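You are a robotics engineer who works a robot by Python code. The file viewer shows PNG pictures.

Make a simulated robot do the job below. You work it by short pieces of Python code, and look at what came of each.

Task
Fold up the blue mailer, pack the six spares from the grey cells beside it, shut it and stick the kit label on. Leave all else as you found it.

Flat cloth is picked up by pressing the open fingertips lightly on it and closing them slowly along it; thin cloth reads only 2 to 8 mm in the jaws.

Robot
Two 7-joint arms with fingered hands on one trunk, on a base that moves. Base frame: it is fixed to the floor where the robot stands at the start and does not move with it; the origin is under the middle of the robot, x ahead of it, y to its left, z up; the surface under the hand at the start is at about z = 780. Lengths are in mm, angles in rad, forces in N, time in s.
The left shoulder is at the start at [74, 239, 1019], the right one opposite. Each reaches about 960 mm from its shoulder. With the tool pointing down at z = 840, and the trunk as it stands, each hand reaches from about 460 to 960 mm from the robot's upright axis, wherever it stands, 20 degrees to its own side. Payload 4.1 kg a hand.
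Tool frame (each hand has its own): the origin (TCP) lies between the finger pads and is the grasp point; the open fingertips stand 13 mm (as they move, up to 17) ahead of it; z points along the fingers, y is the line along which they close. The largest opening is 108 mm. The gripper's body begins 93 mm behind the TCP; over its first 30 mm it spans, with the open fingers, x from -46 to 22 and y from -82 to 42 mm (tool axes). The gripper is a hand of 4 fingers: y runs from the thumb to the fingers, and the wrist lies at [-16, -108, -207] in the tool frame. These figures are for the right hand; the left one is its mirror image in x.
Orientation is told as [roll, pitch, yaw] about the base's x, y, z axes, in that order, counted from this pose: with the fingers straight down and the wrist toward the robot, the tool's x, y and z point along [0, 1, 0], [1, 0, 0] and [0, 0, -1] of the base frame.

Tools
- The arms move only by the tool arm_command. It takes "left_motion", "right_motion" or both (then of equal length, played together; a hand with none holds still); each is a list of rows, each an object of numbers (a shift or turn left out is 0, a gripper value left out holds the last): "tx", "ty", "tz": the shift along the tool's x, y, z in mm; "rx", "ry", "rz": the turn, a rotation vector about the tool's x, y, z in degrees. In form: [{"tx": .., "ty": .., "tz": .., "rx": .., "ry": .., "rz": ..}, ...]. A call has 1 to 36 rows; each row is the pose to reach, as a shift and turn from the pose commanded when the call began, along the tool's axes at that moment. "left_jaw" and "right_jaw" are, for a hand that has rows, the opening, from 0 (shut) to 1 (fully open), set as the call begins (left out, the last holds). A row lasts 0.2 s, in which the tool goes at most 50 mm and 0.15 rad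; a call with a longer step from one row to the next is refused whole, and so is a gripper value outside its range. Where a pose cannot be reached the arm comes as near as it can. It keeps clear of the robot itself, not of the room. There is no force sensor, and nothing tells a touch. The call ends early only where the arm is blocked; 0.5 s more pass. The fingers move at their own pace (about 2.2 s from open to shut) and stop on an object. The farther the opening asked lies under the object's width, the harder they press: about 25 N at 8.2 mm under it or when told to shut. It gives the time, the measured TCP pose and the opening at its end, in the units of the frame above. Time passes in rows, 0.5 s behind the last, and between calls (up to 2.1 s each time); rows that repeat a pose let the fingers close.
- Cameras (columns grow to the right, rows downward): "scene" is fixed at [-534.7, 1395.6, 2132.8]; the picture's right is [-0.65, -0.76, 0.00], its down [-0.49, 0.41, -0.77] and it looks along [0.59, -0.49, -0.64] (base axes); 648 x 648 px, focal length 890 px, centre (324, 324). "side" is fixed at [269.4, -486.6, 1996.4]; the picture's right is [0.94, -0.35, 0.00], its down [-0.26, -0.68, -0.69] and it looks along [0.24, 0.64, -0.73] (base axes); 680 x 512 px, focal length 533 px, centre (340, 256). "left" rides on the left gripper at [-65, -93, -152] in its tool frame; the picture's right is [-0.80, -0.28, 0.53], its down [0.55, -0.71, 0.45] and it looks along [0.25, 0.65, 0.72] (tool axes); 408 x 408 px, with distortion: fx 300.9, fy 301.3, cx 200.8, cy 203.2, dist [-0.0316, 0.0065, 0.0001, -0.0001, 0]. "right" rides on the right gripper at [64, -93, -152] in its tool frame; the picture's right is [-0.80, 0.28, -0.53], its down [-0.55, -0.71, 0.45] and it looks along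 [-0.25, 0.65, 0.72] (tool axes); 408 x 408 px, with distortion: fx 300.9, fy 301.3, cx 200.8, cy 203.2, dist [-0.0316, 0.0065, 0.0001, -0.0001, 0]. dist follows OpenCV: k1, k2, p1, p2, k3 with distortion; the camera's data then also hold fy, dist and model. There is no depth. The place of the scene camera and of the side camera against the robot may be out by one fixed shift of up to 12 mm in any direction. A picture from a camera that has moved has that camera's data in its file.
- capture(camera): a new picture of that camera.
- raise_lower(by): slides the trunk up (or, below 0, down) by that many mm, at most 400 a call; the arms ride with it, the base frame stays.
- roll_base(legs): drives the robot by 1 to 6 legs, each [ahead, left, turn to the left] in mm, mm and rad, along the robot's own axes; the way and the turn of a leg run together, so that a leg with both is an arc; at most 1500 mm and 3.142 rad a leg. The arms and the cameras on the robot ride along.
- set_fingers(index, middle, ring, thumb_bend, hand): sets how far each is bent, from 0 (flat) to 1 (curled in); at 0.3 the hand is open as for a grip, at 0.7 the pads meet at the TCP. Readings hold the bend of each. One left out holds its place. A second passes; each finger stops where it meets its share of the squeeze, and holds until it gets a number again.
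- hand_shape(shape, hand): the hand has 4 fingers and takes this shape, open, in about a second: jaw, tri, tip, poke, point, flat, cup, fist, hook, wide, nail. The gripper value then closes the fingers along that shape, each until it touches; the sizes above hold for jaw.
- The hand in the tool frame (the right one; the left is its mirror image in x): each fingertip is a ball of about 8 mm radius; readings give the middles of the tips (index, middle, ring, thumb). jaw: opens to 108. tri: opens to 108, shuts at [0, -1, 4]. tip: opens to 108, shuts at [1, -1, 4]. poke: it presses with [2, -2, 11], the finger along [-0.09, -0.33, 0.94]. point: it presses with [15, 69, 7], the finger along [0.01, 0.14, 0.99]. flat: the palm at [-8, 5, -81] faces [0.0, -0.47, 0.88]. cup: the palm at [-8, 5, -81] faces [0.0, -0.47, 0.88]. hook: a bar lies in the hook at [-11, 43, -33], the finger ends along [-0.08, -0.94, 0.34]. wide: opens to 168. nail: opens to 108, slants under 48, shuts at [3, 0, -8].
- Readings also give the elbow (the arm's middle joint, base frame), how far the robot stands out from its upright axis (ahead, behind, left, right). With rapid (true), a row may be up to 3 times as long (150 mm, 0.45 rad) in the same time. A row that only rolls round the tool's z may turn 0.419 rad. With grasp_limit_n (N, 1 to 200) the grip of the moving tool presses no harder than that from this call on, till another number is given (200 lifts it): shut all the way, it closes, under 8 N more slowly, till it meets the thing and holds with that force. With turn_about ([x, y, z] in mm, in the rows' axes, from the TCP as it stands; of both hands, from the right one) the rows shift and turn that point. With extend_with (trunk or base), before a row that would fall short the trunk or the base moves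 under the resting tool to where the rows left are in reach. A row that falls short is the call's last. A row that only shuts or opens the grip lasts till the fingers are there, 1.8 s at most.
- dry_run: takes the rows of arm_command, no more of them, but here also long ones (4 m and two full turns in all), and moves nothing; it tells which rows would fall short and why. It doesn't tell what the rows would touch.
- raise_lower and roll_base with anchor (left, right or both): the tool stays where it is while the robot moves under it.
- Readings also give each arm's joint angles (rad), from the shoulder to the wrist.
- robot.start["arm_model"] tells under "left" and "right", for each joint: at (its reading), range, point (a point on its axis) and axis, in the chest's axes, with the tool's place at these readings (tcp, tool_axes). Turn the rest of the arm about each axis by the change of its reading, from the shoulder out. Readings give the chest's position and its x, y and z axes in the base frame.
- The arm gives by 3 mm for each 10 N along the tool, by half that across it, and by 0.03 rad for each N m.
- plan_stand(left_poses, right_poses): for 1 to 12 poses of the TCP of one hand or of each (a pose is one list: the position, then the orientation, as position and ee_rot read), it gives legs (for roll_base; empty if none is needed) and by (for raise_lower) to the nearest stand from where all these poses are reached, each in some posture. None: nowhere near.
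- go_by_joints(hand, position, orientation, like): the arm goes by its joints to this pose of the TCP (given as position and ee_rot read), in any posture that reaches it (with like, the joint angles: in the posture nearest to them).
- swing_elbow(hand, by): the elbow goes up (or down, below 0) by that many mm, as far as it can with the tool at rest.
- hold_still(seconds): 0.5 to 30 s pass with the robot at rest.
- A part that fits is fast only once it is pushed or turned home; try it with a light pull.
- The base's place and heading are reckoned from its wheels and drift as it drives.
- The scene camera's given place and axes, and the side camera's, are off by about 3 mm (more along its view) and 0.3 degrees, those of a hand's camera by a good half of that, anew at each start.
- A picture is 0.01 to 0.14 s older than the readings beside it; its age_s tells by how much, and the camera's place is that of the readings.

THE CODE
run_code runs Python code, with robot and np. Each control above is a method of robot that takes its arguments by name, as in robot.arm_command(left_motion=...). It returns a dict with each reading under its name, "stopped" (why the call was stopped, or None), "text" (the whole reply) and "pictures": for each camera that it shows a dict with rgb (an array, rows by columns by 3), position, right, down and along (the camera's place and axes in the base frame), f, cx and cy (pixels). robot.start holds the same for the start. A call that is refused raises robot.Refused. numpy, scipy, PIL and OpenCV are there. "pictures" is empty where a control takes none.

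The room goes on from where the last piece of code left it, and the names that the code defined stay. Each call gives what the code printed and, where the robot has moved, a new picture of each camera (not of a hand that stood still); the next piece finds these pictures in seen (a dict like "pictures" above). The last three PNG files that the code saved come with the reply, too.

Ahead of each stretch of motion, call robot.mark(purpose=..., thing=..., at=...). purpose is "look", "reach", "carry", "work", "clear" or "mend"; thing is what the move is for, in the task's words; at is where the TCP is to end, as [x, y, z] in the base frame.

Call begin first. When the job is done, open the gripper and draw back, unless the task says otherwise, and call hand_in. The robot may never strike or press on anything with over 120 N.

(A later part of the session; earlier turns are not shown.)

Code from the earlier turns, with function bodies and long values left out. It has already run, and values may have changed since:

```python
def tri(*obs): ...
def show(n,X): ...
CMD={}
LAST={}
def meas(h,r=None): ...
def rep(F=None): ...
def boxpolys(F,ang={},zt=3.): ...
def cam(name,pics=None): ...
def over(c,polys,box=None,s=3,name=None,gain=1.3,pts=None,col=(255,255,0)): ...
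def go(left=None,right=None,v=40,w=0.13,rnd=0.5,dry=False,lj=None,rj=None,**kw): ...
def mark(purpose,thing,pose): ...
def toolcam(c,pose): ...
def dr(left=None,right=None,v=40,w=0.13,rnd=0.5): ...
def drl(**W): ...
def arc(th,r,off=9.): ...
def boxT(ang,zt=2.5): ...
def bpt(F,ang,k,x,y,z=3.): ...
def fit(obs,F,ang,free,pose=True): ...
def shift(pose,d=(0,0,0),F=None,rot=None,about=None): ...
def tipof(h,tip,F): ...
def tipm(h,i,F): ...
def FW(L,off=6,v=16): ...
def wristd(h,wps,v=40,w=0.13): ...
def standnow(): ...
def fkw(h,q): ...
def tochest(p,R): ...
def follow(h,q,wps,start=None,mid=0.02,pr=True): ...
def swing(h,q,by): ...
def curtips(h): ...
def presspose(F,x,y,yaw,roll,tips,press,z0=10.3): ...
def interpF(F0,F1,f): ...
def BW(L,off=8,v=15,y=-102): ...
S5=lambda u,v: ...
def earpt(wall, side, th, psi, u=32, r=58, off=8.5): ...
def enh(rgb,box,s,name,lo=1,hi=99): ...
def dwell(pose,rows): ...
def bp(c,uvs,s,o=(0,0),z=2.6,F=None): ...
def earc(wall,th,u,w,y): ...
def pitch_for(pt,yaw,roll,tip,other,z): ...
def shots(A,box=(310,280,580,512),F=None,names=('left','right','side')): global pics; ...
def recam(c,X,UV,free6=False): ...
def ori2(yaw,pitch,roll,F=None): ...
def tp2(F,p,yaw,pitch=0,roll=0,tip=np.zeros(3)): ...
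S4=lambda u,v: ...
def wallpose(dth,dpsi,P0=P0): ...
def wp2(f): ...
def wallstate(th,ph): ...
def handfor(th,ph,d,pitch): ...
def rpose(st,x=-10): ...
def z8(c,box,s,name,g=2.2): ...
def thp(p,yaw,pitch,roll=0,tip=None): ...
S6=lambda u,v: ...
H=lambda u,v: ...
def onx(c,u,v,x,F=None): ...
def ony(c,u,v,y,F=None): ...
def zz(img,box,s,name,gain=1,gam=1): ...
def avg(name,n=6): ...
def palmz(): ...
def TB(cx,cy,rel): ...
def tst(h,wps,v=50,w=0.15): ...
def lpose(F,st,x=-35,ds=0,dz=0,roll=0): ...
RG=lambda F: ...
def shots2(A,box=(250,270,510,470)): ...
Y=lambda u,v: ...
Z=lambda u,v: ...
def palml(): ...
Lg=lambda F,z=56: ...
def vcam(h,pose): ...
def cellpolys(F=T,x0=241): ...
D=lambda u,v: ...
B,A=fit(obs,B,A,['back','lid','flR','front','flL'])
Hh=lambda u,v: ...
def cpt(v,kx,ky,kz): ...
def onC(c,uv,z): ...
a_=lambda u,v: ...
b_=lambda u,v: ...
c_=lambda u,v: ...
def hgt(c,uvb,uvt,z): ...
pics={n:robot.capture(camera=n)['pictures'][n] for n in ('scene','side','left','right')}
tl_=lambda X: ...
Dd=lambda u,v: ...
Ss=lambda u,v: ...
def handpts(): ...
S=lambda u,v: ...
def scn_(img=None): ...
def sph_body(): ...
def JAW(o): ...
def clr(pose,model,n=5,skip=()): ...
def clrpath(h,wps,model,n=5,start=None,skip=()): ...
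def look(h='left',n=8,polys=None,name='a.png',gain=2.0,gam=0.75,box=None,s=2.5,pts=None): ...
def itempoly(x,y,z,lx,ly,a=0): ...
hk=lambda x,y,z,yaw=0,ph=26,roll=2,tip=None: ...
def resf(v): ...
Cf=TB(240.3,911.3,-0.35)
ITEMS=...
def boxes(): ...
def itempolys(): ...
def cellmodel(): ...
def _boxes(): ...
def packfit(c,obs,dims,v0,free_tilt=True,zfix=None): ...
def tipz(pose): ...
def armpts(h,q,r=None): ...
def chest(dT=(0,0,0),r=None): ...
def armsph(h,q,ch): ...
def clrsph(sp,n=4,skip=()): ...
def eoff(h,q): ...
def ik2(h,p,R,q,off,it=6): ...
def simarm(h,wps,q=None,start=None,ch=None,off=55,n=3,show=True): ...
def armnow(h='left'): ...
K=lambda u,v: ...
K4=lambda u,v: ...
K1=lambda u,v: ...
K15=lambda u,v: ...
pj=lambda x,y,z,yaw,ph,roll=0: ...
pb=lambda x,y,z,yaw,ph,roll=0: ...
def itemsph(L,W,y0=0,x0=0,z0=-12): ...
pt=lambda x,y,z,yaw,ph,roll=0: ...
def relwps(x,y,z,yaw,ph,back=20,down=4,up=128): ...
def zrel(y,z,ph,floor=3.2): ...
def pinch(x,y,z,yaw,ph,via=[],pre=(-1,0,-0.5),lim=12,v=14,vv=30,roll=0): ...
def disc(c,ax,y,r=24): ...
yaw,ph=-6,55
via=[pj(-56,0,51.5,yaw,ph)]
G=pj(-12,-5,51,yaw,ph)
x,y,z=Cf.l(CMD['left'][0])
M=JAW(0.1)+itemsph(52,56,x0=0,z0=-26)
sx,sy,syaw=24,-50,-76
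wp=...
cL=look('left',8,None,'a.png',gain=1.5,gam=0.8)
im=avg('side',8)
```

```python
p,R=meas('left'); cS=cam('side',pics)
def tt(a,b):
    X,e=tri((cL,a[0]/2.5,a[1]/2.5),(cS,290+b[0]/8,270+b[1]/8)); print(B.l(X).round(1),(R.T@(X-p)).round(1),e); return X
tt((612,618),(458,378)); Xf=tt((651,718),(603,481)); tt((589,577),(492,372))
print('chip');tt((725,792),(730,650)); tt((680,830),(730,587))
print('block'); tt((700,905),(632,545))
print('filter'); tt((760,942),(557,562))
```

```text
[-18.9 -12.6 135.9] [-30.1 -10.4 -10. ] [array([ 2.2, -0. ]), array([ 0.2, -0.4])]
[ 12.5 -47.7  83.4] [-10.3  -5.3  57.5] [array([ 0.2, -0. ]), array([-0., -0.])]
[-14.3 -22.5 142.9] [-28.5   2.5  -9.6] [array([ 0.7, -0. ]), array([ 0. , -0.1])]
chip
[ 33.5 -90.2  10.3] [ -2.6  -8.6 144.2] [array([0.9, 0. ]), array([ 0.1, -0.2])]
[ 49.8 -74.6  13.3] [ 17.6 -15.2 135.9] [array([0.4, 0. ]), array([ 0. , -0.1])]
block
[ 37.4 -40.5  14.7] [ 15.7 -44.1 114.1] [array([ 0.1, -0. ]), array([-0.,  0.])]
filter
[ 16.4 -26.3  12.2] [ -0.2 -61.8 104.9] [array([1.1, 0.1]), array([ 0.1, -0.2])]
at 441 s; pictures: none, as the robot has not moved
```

```python
far=np.array([-10.3,-5.3,57.5]); M=JAW(0.1)+itemsph(50,60,x0=3,z0=-24,y0=-2)
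for sx,sy,syaw,ph in ((8,56,-8,24),(8,57,-4,27),(12,58,-4,30),(6,56,0,27)):
    z=zrel(far[1],far[2],ph); Pz=pb(sx,sy,z,syaw,ph)
    f=B.l(Pz[0]+Pz[1]@far); d=np.array([np.cos(np.radians(syaw)),np.sin(np.radians(syaw))]); l=np.array([-d[1],d[0]])
    print((sx,sy,syaw,ph),round(z,1),[(f[:2]+a*d+b*l).round().tolist() for a,b in ((0,0),(0,45),(-66,45),(-66,0))],clr(Pz,M,3))
    for back,down in ((14,2),(20,-2),(24,-8)): print('   ',back,down,clrpath('left',relwps(sx,sy,z,syaw,ph,back=back,down=down),JAW(0.42),2,start=Pz))
dn=[pb(10,40,135,-20,29),(*pb(10,57,95,-5,27),25),(*pb(10,57,58,-4,27),12)]
for off in (100,169): simarm('left',dn,off=off)
print(clrpath('left',dn,M,4)); print(dr(left=dn))
```

```text
(8, 56, -8, 24) 57.9 [[25.0, 43.0], [31.0, 88.0], [-34.0, 97.0], [-40.0, 52.0]] [(11.0, 'table', 'item'), (17.7, 'bF', 'thm'), (19.1, 'bL', 'dip')]
    14 2 [(-1.2, 'bF', 'thm'), (20.0, 'bL', 'dip')]
    20 -2 [(-4.0, 'bF', 'thm'), (19.9, 'bL', 'rng')]
    24 -8 [(-1.8, 'bF', 'thm'), (19.5, 'bL', 'rng')]
(8, 57, -4, 27) 56.8 [[29.0, 45.0], [32.0, 90.0], [-34.0, 95.0], [-37.0, 50.0]] [(10.9, 'table', 'item'), (12.9, 'bF', 'thm'), (16.9, 'bL', 'dip')]
    14 2 [(-4.1, 'bF', 'thm'), (17.8, 'bL', 'dip')]
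    20 -2 [(-8.0, 'bF', 'thm'), (18.5, 'bL', 'dip')]
    24 -8 [(-6.2, 'bF', 'thm'), (18.3, 'bL', 'rng')]
(12, 58, -4, 30) 55.6 [[35.0, 46.0], [39.0, 91.0], [-27.0, 96.0], [-30.0, 51.0]] [(10.0, 'bF', 'thm'), (10.8, 'table', 'item'), (15.8, 'bL', 'dip')]
    14 2 [(-3.0, 'bF', 'thm'), (16.7, 'bL', 'dip')]
    20 -2 [(-7.7, 'bF', 'thm'), (17.4, 'bL', 'dip')]
    24 -8 [(-7.9, 'bF', 'thm'), (17.2, 'bL', 'rng')]
(6, 56, 0, 27) 56.8 [[27.0, 46.0], [27.0, 91.0], [-39.0, 91.0], [-39.0, 46.0]] [(10.9, 'table', 'item'), (12.0, 'bF', 'thm'), (17.0, 'bL', 'dip')]
    14 2 [(-5.7, 'bF', 'thm'), (17.8, 'bL', 'dip')]
    20 -2 [(-9.5, 'bF', 'thm'), (18.2, 'bL', 'dip')]
    24 -8 [(-7.2, 'bF', 'thm'), (18.2, 'bL', 'dip')]
  q [0.15, 0.26, -0.63, 1.85, -0.6, -1.11, 1.02] a6 [-0.36, -0.53, -0.77] elbow [-509.0, -256.0, 97.0] err 0.0 [(70.5, 'lid', 'wcap'), (96.7, 'bF', 'fore'), (107.5, 'table', 'fend')]
  q [0.26, 0.45, -0.83, 1.87, -0.54, -1.22, 1.26] a6 [-0.41, -0.32, -0.86] elbow [-460.0, -201.0, 129.0] err 0.0 [(68.7, 'lid', 'wcap'), (96.1, 'bF', 'fore'), (102.9, 'table', 'fend')]
[(12.1, 'table', 'item'), (15.0, 'bF', 'thm'), (17.0, 'bL', 'dip'), (25.5, 'bB', 'item')]
n=15 every row is in reach
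at 441 s; pictures: scene, side
```

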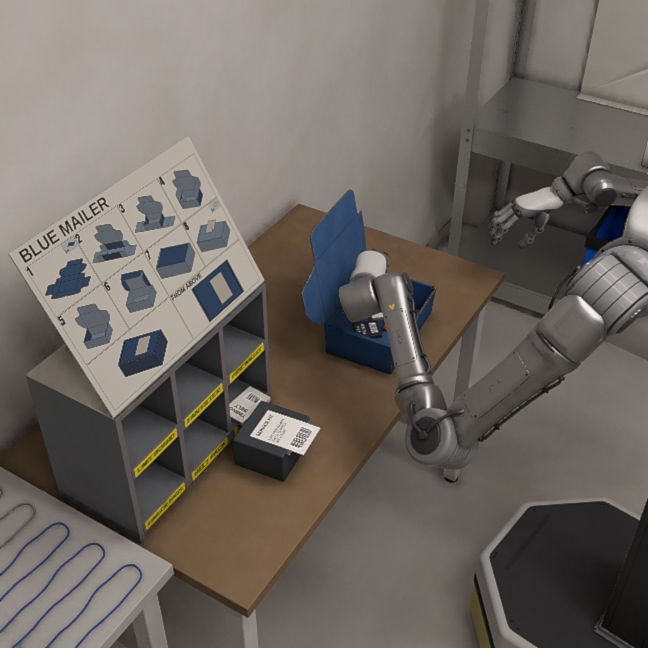

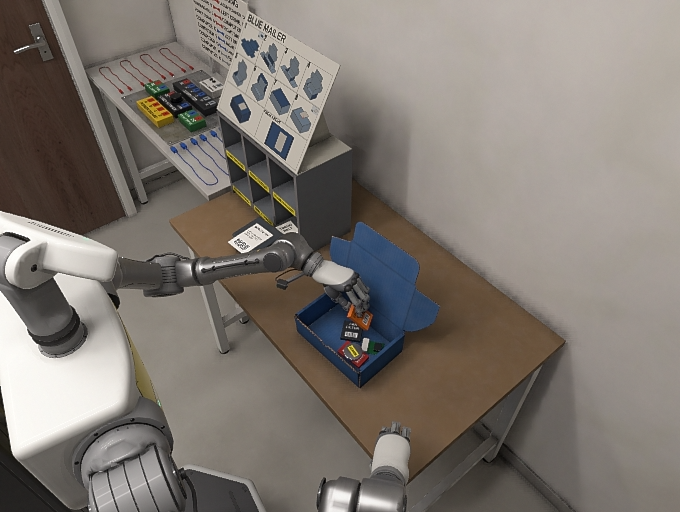

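```python
sx,sy,syaw,ph=19,-45,-80,36; z=zrel(far[1],far[2],ph,10)
dn=[pb(sx-2,sy+8,108,syaw,ph),(*pb(sx,sy,85,syaw,ph),25),(*pb(sx,sy,z,syaw,ph),12)]
print(z,clrpath('left',dn,M,3))
mark('carry','orange pad pack spare into the mailer',dn[-1]); r=go(left=dn,v=35); rep(B)
c0=dict(robot.capture(camera='left')['pictures']['left']); over(c0,None,None,2.0,'a.png')
assert not r['stopped']
w1=relwps(sx,sy,z,syaw,ph,back=26,down=9)
print(clrpath('left',w1,JAW(0.42),3))
mark('clear','orange pad pack spare',w1[-1]); r=go(left=w1,lj=0.42); print(r['left_finger_gap'],r['stopped'])
c1=dict(robot.capture(camera='left')['pictures']['left']); over(c1,boxpolys(B,A),None,2.0,'b.png')
```

```text
59.63373901370959 [(17.2, 'table', 'item'), (20.8, 'bB', 'dip'), (21.8, 'lid', 'palm')]
t 442.7 stopped None base [-7.5, 71.5, 0.173] chest z 1243.0
left tcp [ 19.3 -44.2  60.4] err [0.3 0.8 0.8] [0.  0.3 0.1] gap 7.2 bend [0.69, 0.69, 0.71, 0.65] 
   tips [[11.9, -55.0, 62.1], [29.6, -52.1, 62.3], [47.4, -42.5, 62.4], [18.0, -34.9, 49.5]] 
   q [0.424, 0.497, -0.457, 1.662, 1.489, -0.766, -0.862]
right tcp [-216.7 -322.1  120.2] err [ 0.   0.1 -1.5] [0. 0. 0.] gap 54.9 bend [0.34, 0.36, 0.33, 0.42] 
   tips [[-172.1, -286.4, 128.2], [-166.6, -301.3, 127.1], [-154.1, -316.2, 132.2], [-226.1, -327.7, 114.1]] 
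   q [-0.014, 0.99, -0.3, 2.379, 0.895, -0.932, 0.066]
[(19.1, 'bB', 'rng'), (19.8, 'bL', 'ring'), (21.8, 'lid', 'palm')]
44.3 None
at 447 s; pictures: scene, left, side, a.png, b.png
```

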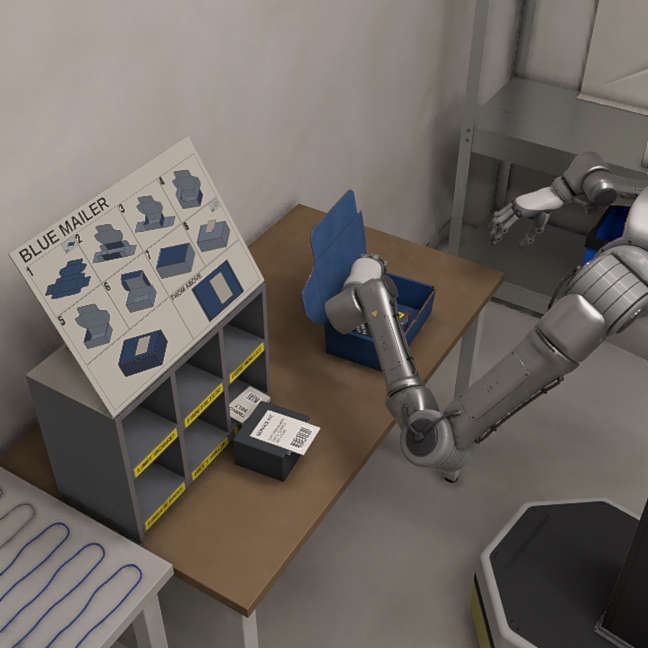

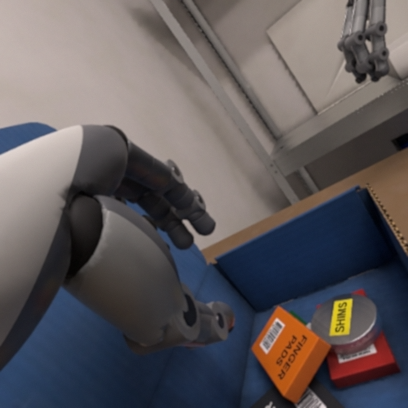

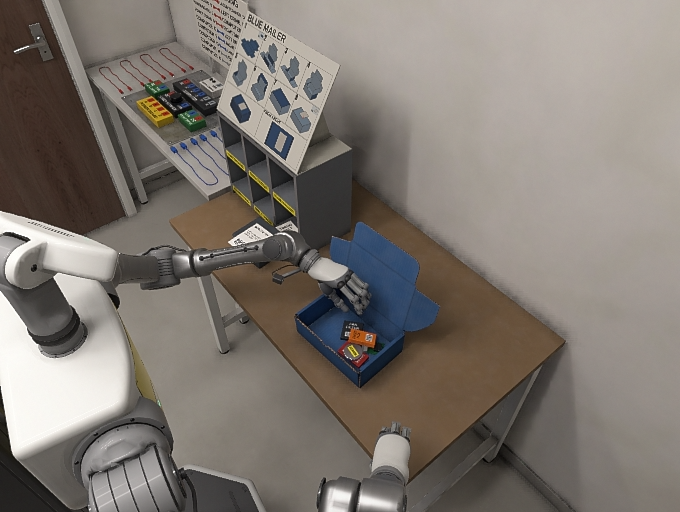

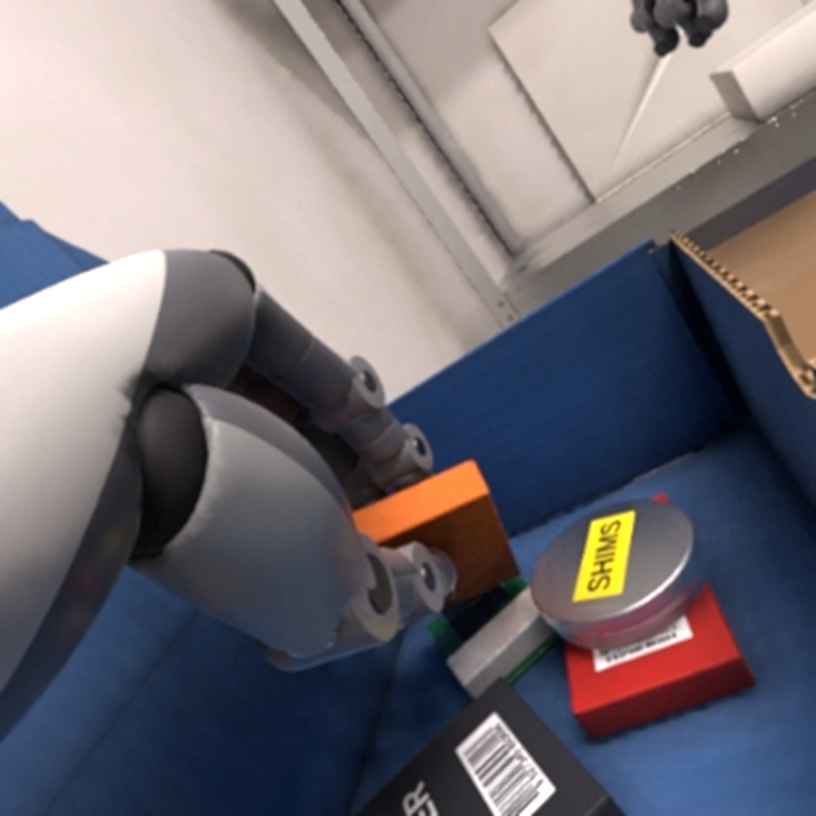

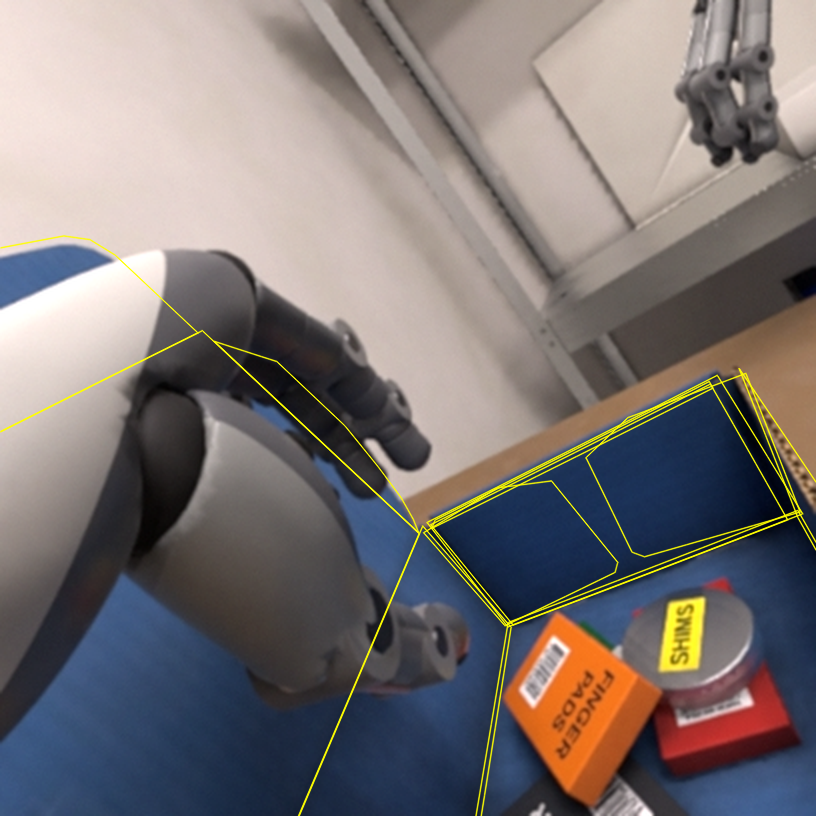

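```python
for y in (-170,-174):
 for yaw,ph in ((18,46),(22,46),(26,46),(22,50),(26,50),(30,50),(30,54)):
    G=pj(-6,y,54,yaw,ph); print(y,yaw,ph,clr(G,JAW(0.3),4),clr(G,JAW(0.1),3,skip=('light',)))
yaw,ph=24,48
d=np.array([np.cos(np.radians(yaw)),np.sin(np.radians(yaw))]); a=np.array([-6,-173])-50*d
w2=[pt(110,540,175,-35,42),pt(135,660,140,5,46),pj(a[0]-6,a[1]-6,75,yaw,ph),pj(a[0]+10,a[1]+3,54,yaw,ph),pj(-6,-173,54,yaw,ph)]
print(clrpath('left',w2,JAW(0.3),5))
for off in (40,80,120,165): simarm('left',w2,off=off)
print(dr(left=w2))
```

```text
-170 18 46 [(3.6, 'light', 'idx'), (10.2, 'wRR', 'pip'), (10.5, 'f0', 'tht'), (12.6, 'disp', 'dip')] [(2.9, 'f0', 'tht'), (3.1, 'disp', 'dip'), (9.4, 'wRR', 'pip')]
-170 22 46 [(3.6, 'light', 'idx'), (10.3, 'f0', 'tht'), (10.6, 'wRR', 'pip'), (11.0, 'disp', 'dip')] [(1.6, 'disp', 'dip'), (2.7, 'f0', 'tht'), (9.4, 'wRR', 'pip')]
-170 26 46 [(3.6, 'light', 'idx'), (9.6, 'disp', 'dip'), (9.9, 'f0', 'tht'), (11.0, 'wRR', 'pip')] [(0.2, 'disp', 'dip'), (2.5, 'f0', 'tht'), (9.5, 'wRR', 'pip')]
-170 22 50 [(5.0, 'light', 'idx'), (8.9, 'f0', 'tht'), (9.5, 'wRR', 'pip'), (9.7, 'disp', 'dip')] [(0.2, 'disp', 'dip'), (1.9, 'f0', 'tht'), (9.0, 'wRR', 'pip')]
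-170 26 50 [(5.0, 'light', 'idx'), (8.5, 'disp', 'dip'), (8.6, 'f0', 'tht'), (9.5, 'wRR', 'pip')] [(-0.9, 'disp', 'dip'), (1.7, 'f0', 'tht'), (8.7, 'wRR', 'pip')]
-170 30 50 [(5.0, 'light', 'idx'), (7.4, 'disp', 'dip'), (8.2, 'f0', 'tht'), (9.6, 'wRR', 'pip')] [(-1.7, 'disp', 'dip'), (1.4, 'f0', 'tht'), (8.5, 'wRR', 'pip')]
-170 30 54 [(5.6, 'light', 'thi'), (6.6, 'disp', 'dip'), (6.9, 'f0', 'tht'), (8.4, 'wRR', 'pip')] [(-2.3, 'disp', 'dip'), (0.6, 'f0', 'tht'), (8.0, 'wRR', 'pip')]
-174 18 46 [(3.6, 'light', 'idx'), (6.2, 'wRR', 'pip'), (10.5, 'f0', 'tht'), (12.2, 'disp', 'dip')] [(2.7, 'disp', 'dip'), (2.9, 'f0', 'tht'), (5.5, 'wRR', 'pip')]
-174 22 46 [(3.6, 'light', 'idx'), (6.6, 'wRR', 'pip'), (10.3, 'f0', 'tht'), (10.7, 'disp', 'dip')] [(1.2, 'disp', 'dip'), (2.7, 'f0', 'tht'), (5.5, 'wRR', 'pip')]
-174 26 46 [(3.6, 'light', 'idx'), (7.0, 'wRR', 'pip'), (9.3, 'disp', 'dip'), (9.9, 'f0', 'tht')] [(-0.1, 'disp', 'dip'), (2.5, 'f0', 'tht'), (5.5, 'wRR', 'pip')]
-174 22 50 [(5.0, 'light', 'idx'), (5.5, 'wRR', 'pip'), (8.9, 'f0', 'tht'), (9.4, 'disp', 'dip')] [(-0.1, 'disp', 'dip'), (1.9, 'f0', 'tht'), (5.3, 'wRR', 'pip')]
-174 26 50 [(5.0, 'light', 'idx'), (5.6, 'wRR', 'pip'), (8.2, 'disp', 'dip'), (8.6, 'f0', 'tht')] [(-1.2, 'disp', 'dip'), (1.7, 'f0', 'tht'), (5.0, 'wRR', 'pip')]
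-174 30 50 [(5.0, 'light', 'idx'), (5.7, 'wRR', 'pip'), (7.1, 'disp', 'dip'), (8.2, 'f0', 'tht')] [(-1.9, 'disp', 'dip'), (1.4, 'f0', 'tht'), (4.7, 'wRR', 'pip')]
-174 30 54 [(4.6, 'wRR', 'pip'), (6.2, 'light', 'idx'), (6.5, 'disp', 'dip'), (6.9, 'f0', 'tht')] [(-2.4, 'disp', 'dip'), (0.6, 'f0', 'tht'), (4.5, 'wRR', 'pip')]
[(-6.2, 'disp', 'rng'), (4.3, 'light', 'idx'), (6.0, 'wRR', 'pip'), (9.4, 'f0', 'tht'), (18.6, 'label', 'dip')]
  q [0.04, 0.14, 0.17, 1.48, -1.27, -0.4, 1.43] a6 [-0.02, -0.17, -0.99] elbow [-550.0, -272.0, 87.0] err 0.0 [(4.0, 'table', 'fore'), (60.4, 'lid', 'wcap'), (91.0, 'label', 'wcap')]
  q [0.02, 0.26, 0.03, 1.49, -1.23, -0.52, 1.52] a6 [-0.06, -0.08, -1.0] elbow [-550.0, -231.0, 95.0] err 0.0 [(3.4, 'table', 'fore'), (60.8, 'lid', 'wcap'), (90.4, 'label', 'fore')]
  q [0.02, 0.38, -0.11, 1.49, -1.17, -0.64, 1.62] a6 [-0.1, 0.01, -1.0] elbow [-546.0, -190.0, 108.0] err 0.0 [(3.4, 'table', 'fore'), (61.6, 'lid', 'wcap'), (86.6, 'label', 'fore')]
  q [0.04, 0.54, -0.29, 1.5, -1.09, -0.79, 1.73] a6 [-0.14, 0.11, -0.98] elbow [-533.0, -142.0, 133.0] err 0.0 [(4.2, 'table', 'fore'), (61.5, 'lid', 'wcap'), (82.0, 'label', 'fore')]
n=18 every row is in reach
at 447 s; pictures: scene, side
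```

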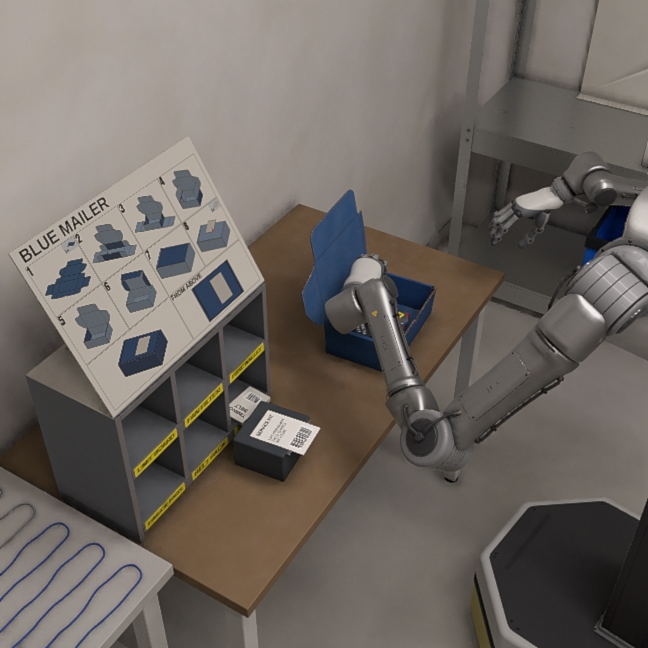

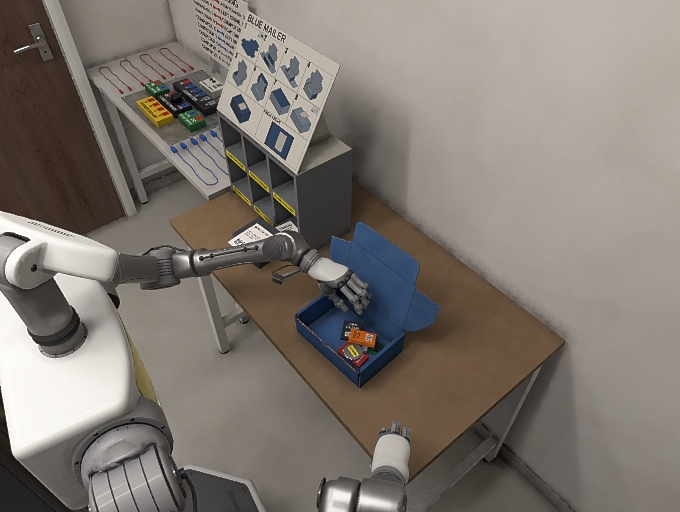

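```python
for yaw,ph in ((20,44),(24,44),(16,44),(20,46)):
    w2=[pt(112,540,175,-35,40),pt(140,650,150,0,43),pj(-62,-196,92,yaw,ph)]
    w3=[(*pj(-30,-180,66,yaw,ph),20),(*pj(-14,-174,60,yaw,ph),12),(*pj(-5,-171,54,yaw,ph),10)]
    print(yaw,ph,clrpath('left',w2+w3,JAW(0.5),7))
    print('   ',clr(pj(-4,-171,55,yaw,ph),JAW(0.15),4,skip=('light',)))
    simarm('left',w2+w3,off=120)
```

```text
20 44 [(8.2, 'wRR', 'pip'), (9.1, 'disp', 'rng'), (10.4, 'light', 'idx'), (17.9, 'f0', 'tht'), (18.8, 'table', 'tht'), (25.3, 'label', 'rng'), (29.1, 'f1', 'pip')]
    [(3.2, 'f0', 'tht'), (7.5, 'disp', 'dip'), (9.0, 'wRR', 'pip'), (31.7, 'label', 'dip')]
  q [0.01, 0.39, -0.08, 1.54, -0.96, -0.57, 1.42] a6 [-0.09, -0.2, -0.98] elbow [-548.0, -186.0, 109.0] err 0.0 [(20.4, 'table', 'fore'), (61.8, 'lid', 'wcap'), (79.2, 'label', 'fore')]
24 44 [(7.8, 'disp', 'rng'), (8.9, 'wRR', 'pip'), (10.4, 'light', 'idx'), (17.5, 'f0', 'tht'), (18.8, 'table', 'tht'), (23.2, 'label', 'rng'), (28.8, 'f1', 'pip')]
    [(2.9, 'f0', 'tht'), (6.0, 'disp', 'dip'), (9.3, 'wRR', 'pip'), (29.9, 'label', 'dip')]
  q [0.03, 0.39, -0.12, 1.53, -0.99, -0.67, 1.46] a6 [-0.09, -0.17, -0.98] elbow [-541.0, -188.0, 110.0] err 0.0 [(20.0, 'table', 'fore'), (61.7, 'lid', 'wcap'), (87.8, 'label', 'fore')]
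16 44 [(7.6, 'wRR', 'pip'), (10.2, 'disp', 'rng'), (10.4, 'light', 'idx'), (18.2, 'f0', 'tht'), (18.8, 'table', 'tht'), (26.0, 'label', 'palm'), (29.3, 'f1', 'pip')]
    [(3.4, 'f0', 'tht'), (8.7, 'wRR', 'pip'), (9.2, 'disp', 'dip'), (26.9, 'label', 'palm')]
  q [-0.0, 0.39, -0.05, 1.54, -0.92, -0.47, 1.37] a6 [-0.09, -0.24, -0.97] elbow [-553.0, -184.0, 109.0] err 0.0 [(20.7, 'table', 'fend'), (61.7, 'lid', 'wcap'), (71.5, 'label', 'fore')]
20 46 [(8.1, 'wRR', 'pip'), (9.3, 'disp', 'rng'), (11.4, 'light', 'idx'), (17.0, 'f0', 'tht'), (18.0, 'table', 'tht'), (25.3, 'label', 'rng'), (30.1, 'f1', 'pip')]
    [(2.7, 'f0', 'tht'), (6.8, 'disp', 'dip'), (8.4, 'wRR', 'pip'), (29.2, 'label', 'palm')]
  q [0.01, 0.39, -0.08, 1.51, -1.07, -0.54, 1.51] a6 [-0.09, -0.1, -0.99] elbow [-550.0, -187.0, 109.0] err 0.0 [(11.5, 'table', 'fore'), (61.6, 'lid', 'wcap'), (77.1, 'label', 'fore')]
at 447 s; pictures: none, as the robot has not moved
```

```python
yaw,ph=14,45
w2=[pt(112,540,175,-35,40),pt(140,650,150,-2,43),(*pj(-60,-192,90,yaw,ph),32)]
w3=[(*pj(-30,-179,66,yaw,ph),20),(*pj(-14,-174,60,yaw,ph),12),(*pj(-5,-171,54,yaw,ph),10)]
cl=clrpath('left',w2+w3,JAW(0.5),7); print(cl); assert cl[0][0]>5
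mark('reach','belt pack spare',w3[-1]); r=go(left=w2,v=45,lj=0.5); rep(Cf); armnow()
cL=look('left',8,{**cellmodel(),**itempolys()},'a.png',gain=2.0)
o=eoff('left',np.array(LAST['r']['left_joint angles']))
for off in (o-30,o,o+15): simarm('left',w3,off=off)
```

```text
[(7.6, 'wRR', 'pip'), (10.9, 'light', 'idx'), (11.2, 'disp', 'rng'), (17.9, 'f0', 'tht'), (18.4, 'table', 'tht'), (20.9, 'label', 'ring'), (30.0, 'f1', 'pip')]
t 450.5 stopped None base [-7.5, 71.5, 0.173] chest z 1243.9
left tcp [ -60.5 -190.4   90.7] err [-0.5  1.6  0.7] [ 0.1 -0.   0.1] gap 52.4 bend [0.5, 0.5, 0.5, 0.51] 
   tips [[-31.3, -192.7, 112.3], [-36.4, -173.8, 113.1], [-43.7, -156.5, 115.5], [-83.2, -193.4, 63.8]] 
   q [-0.056, -0.005, 0.22, 1.899, -0.358, -0.436, 0.354]
right tcp [-268.9 -878.8  120.2] err [-0.1  0.  -1.5] [0. 0. 0.] gap 54.9 bend [0.34, 0.36, 0.33, 0.42] 
   tips [[-227.9, -839.2, 128.2], [-221.0, -853.4, 127.1], [-207.2, -867.1, 132.2], [-277.8, -885.2, 114.1]] 
   q [-0.012, 0.99, -0.302, 2.375, 0.897, -0.932, 0.065]
arm [(101.8, 'table', 'fend'), (127.6, 'bF', 'fend'), (128.8, 'bL', 'fend')] off 1 a6 [ 0.18 -0.92 -0.35]
  q [0.11, -0.03, 0.36, 1.65, -0.23, -0.32, 0.17] a6 [0.22, -0.96, -0.16] elbow [-536.0, -333.0, 87.0] err 0.0 [(52.5, 'label', 'wcap'), (73.4, 'table', 'fore'), (76.0, 'disp', 'wcap')]
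  q [0.07, 0.05, 0.28, 1.61, -0.45, -0.29, 0.48] a6 [0.15, -0.88, -0.46] elbow [-545.0, -304.0, 86.0] err 0.0 [(49.6, 'table', 'fend'), (56.7, 'label', 'wcap'), (79.0, 'disp', 'wcap')]
  q [0.06, 0.09, 0.24, 1.59, -0.55, -0.29, 0.63] a6 [0.12, -0.8, -0.59] elbow [-548.0, -289.0, 87.0] err 0.0 [(39.4, 'table', 'fend'), (59.1, 'label', 'wcap'), (80.6, 'disp', 'wcap')]
at 451 s; pictures: scene, left, side, a.png
```

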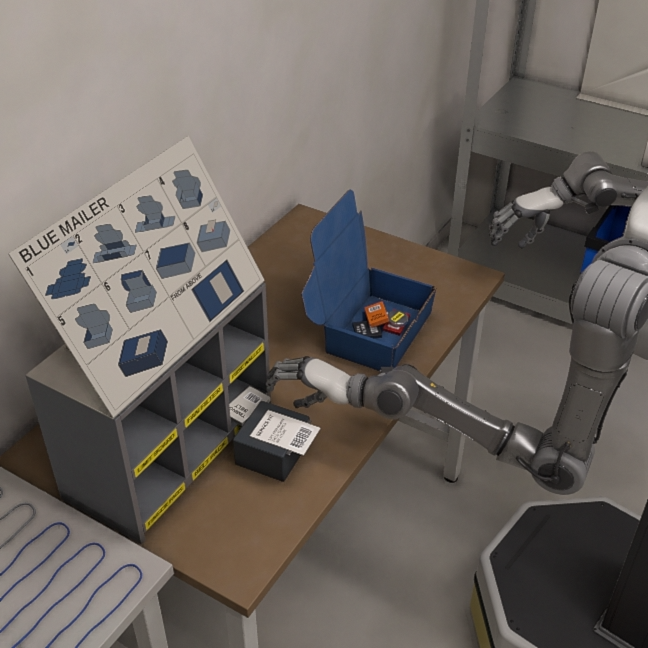

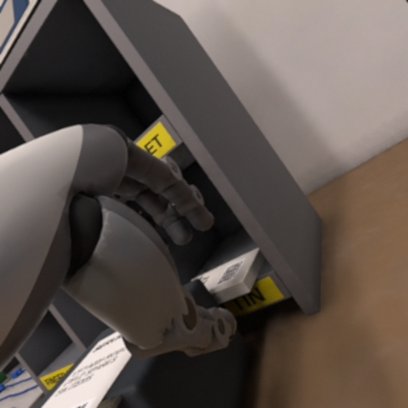

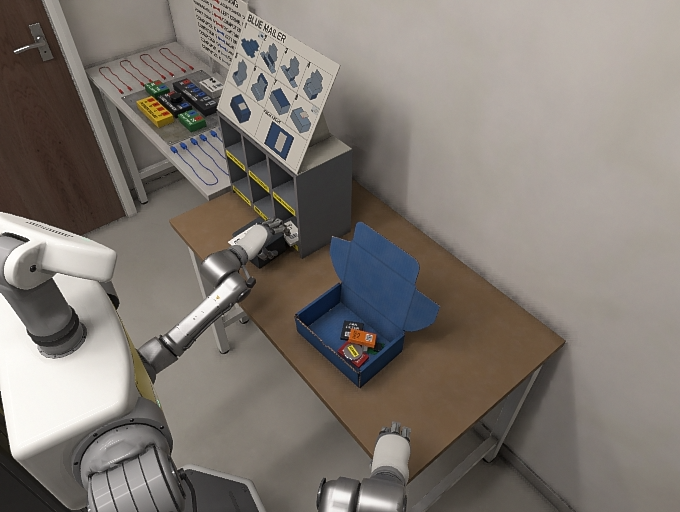

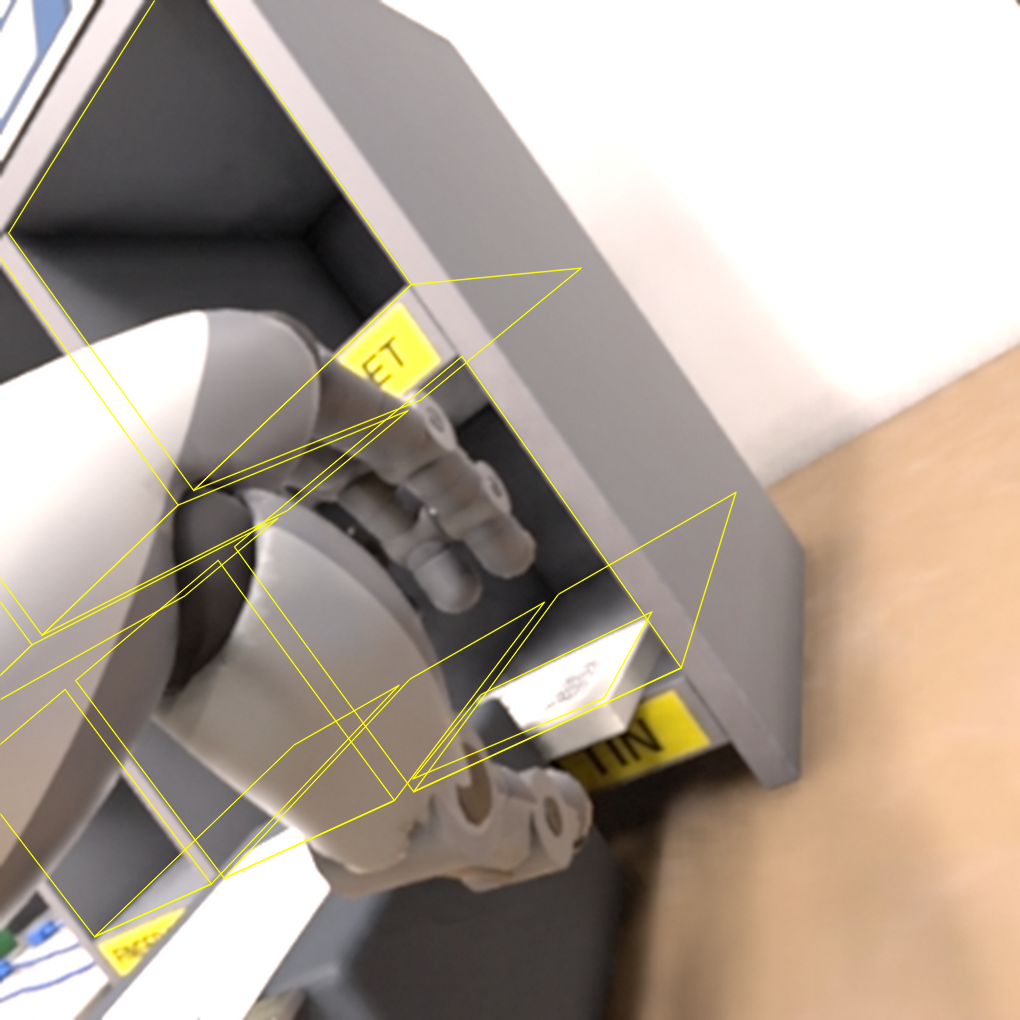

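```python
r=go(left=w3[:-1]+[(*pj(-5,-171.5,54,yaw,ph),10)]); assert not r['stopped']
e=Cf.l(meas('left')[0])-Cf.l(CMD['left'][0]); print(e); assert np.abs(e).max()<4
G2=pj(*(np.array([-4,-171,55.5])-0.8*e),yaw,ph)
r=go(left=[(*G2,np.linalg.norm(G2[0]-CMD['left'][0])/3),dwell(G2,4)],lj=0,grasp_limit_n=14,rnd=0); rep(Cf); armnow()
cL=look('left',8,None,'a.png',gain=1.8,box=(150,170,330,340),s=6)
im=avg('side',8); zz(im,(250,195,320,265),12,'b.png',1.3,0.8)
```

```text
[ 0.21388757 -0.50019708 -0.1       ]
t 455.2 stopped None base [-7.5, 71.5, 0.173] chest z 1242.7
left tcp [  -4.9 -171.2   60.2] err [-0.7 -0.6  4.6] [ 0.7 -0.7 -0.2] gap 17.8 bend [0.67, 0.64, 0.66, 0.63] 
   tips [[9.1, -176.4, 66.9], [7.2, -160.0, 69.4], [-2.0, -142.2, 69.3], [-14.3, -173.8, 47.4]] 
   q [0.08, 0.019, 0.307, 1.649, -0.354, -0.298, 0.342]
right tcp [-270.9 -880.5  121. ] err [-2.1 -1.6 -0.7] [0. 0. 0.] gap 54.9 bend [0.34, 0.36, 0.33, 0.42] 
   tips [[-229.9, -840.8, 129.0], [-223.0, -855.1, 127.9], [-209.2, -868.8, 133.0], [-279.9, -886.9, 114.9]] 
   q [-0.012, 0.99, -0.302, 2.375, 0.897, -0.932, 0.065]
arm [(60.0, 'label', 'wcap'), (64.1, 'table', 'fend'), (82.0, 'disp', 'wcap')] off -11 a6 [ 0.18 -0.92 -0.34]
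at 455 s; pictures: scene, left, side, a.png, b.png
```

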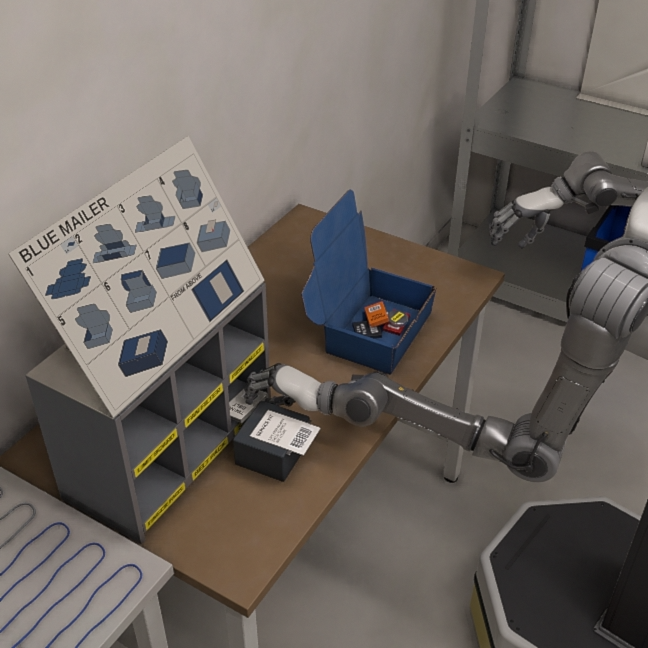

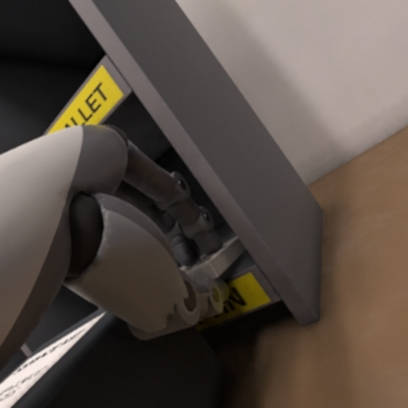

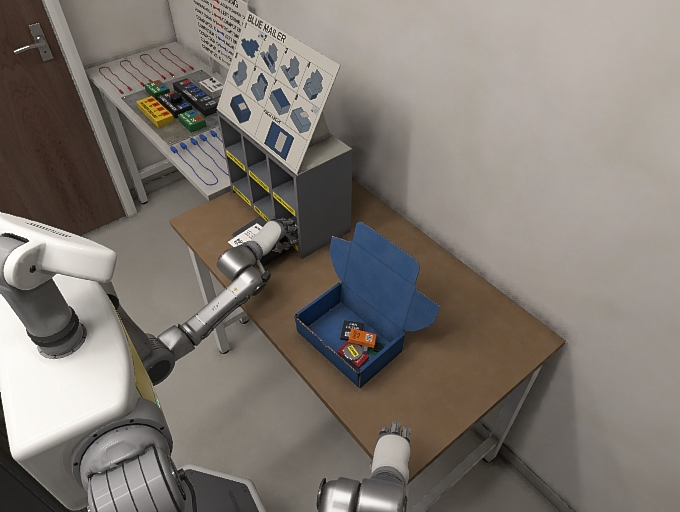

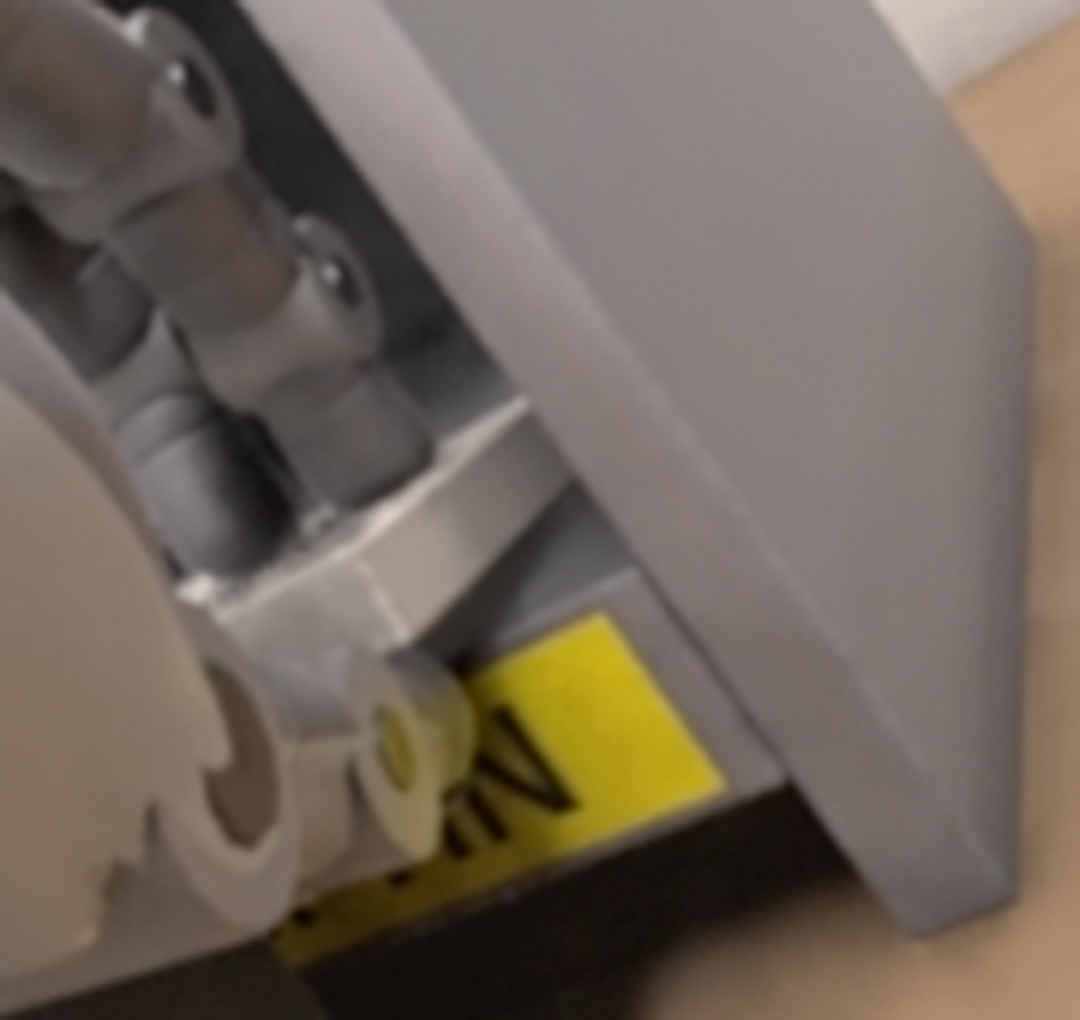

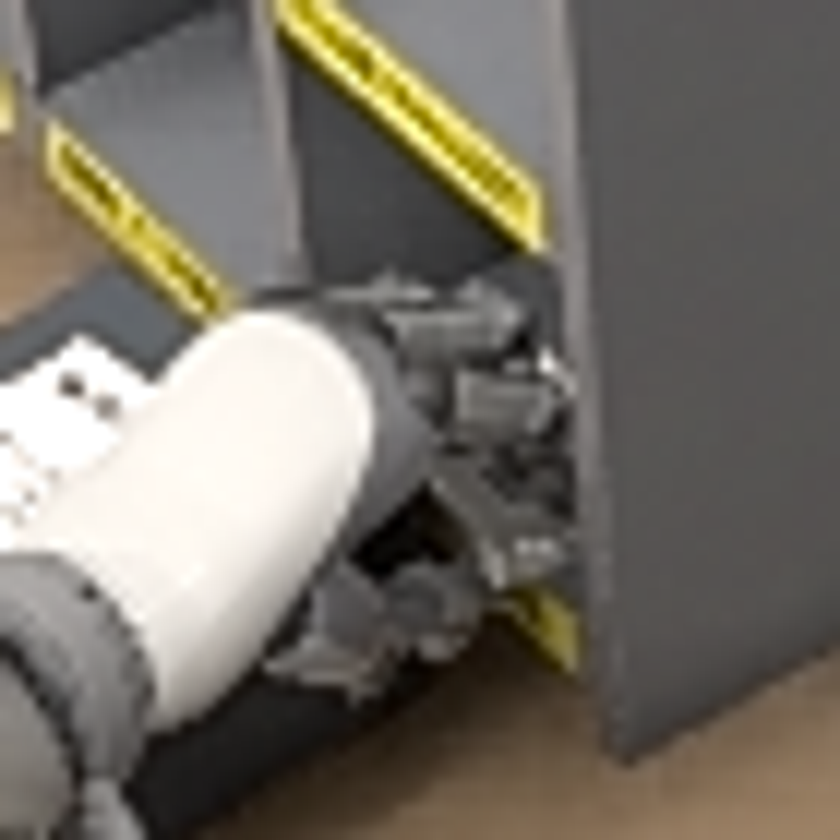

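```python
x,y,z=Cf.l(CMD['left'][0])
wp=[(*pj(x,y,z+14,yaw,46),5),(*pj(x-2,y,z+42,yaw,52),8)]
print(clrpath('left',wp,JAW(0.1),4,skip=('light',))); simarm('left',wp,off=-11); simarm('left',wp,off=30)
mark('carry','belt pack spare into the mailer',pb(0,10,75,-60,33))
r=go(left=wp,rnd=0.3); rep(Cf); armnow()
cL=look('left',8,None,'a.png',gain=1.8,box=(150,170,330,340),s=6)
im=avg('scene',8); zz(im,(215,345,305,435),10,'b.png',1.4,0.8)
```

```text
[(1.4, 'f0', 'tht'), (7.5, 'disp', 'dip'), (8.6, 'wRR', 'pip'), (10.3, 'f1', 'pip')]
  q [0.07, 0.01, 0.32, 1.68, -0.44, -0.22, 0.43] a6 [0.21, -0.88, -0.41] elbow [-546.0, -318.0, 84.0] err 0.0 [(55.1, 'label', 'wcap'), (62.8, 'table', 'fend'), (77.8, 'disp', 'wcap')]
  q [0.03, 0.12, 0.24, 1.61, -0.85, -0.2, 0.95] a6 [0.13, -0.56, -0.82] elbow [-555.0, -278.0, 86.0] err 0.0 [(35.1, 'table', 'fend'), (61.6, 'label', 'wcap'), (82.1, 'disp', 'wcap')]
t 457.3 stopped None base [-7.5, 71.5, 0.173] chest z 1242.8
left tcp [  -5.4 -169.9   96.9] err [ 0.8  0.7 -0.7] [ 0.2  0.2 -0.2] gap 8.4 bend [0.68, 0.69, 0.7, 0.66] 
   tips [[5.6, -175.1, 102.3], [0.9, -158.2, 101.7], [-8.5, -141.9, 103.6], [-10.7, -171.2, 86.1]] 
   q [0.075, -0.002, 0.326, 1.707, -0.372, -0.236, 0.337]
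right tcp [-269.  -879.3  119.7] err [-0.2 -0.5 -2. ] [0. 0. 0.] gap 54.9 bend [0.34, 0.36, 0.33, 0.42] 
   tips [[-227.9, -839.7, 127.7], [-221.1, -854.0, 126.6], [-207.2, -867.7, 131.7], [-277.9, -885.7, 113.6]] 
   q [-0.012, 0.99, -0.302, 2.377, 0.897, -0.932, 0.066]
arm [(74.6, 'label', 'wcap'), (78.9, 'table', 'fend'), (96.7, 'disp', 'wcap')] off -17 a6 [ 0.22 -0.92 -0.34]
at 457 s; pictures: scene, left, side, a.png, b.png
```

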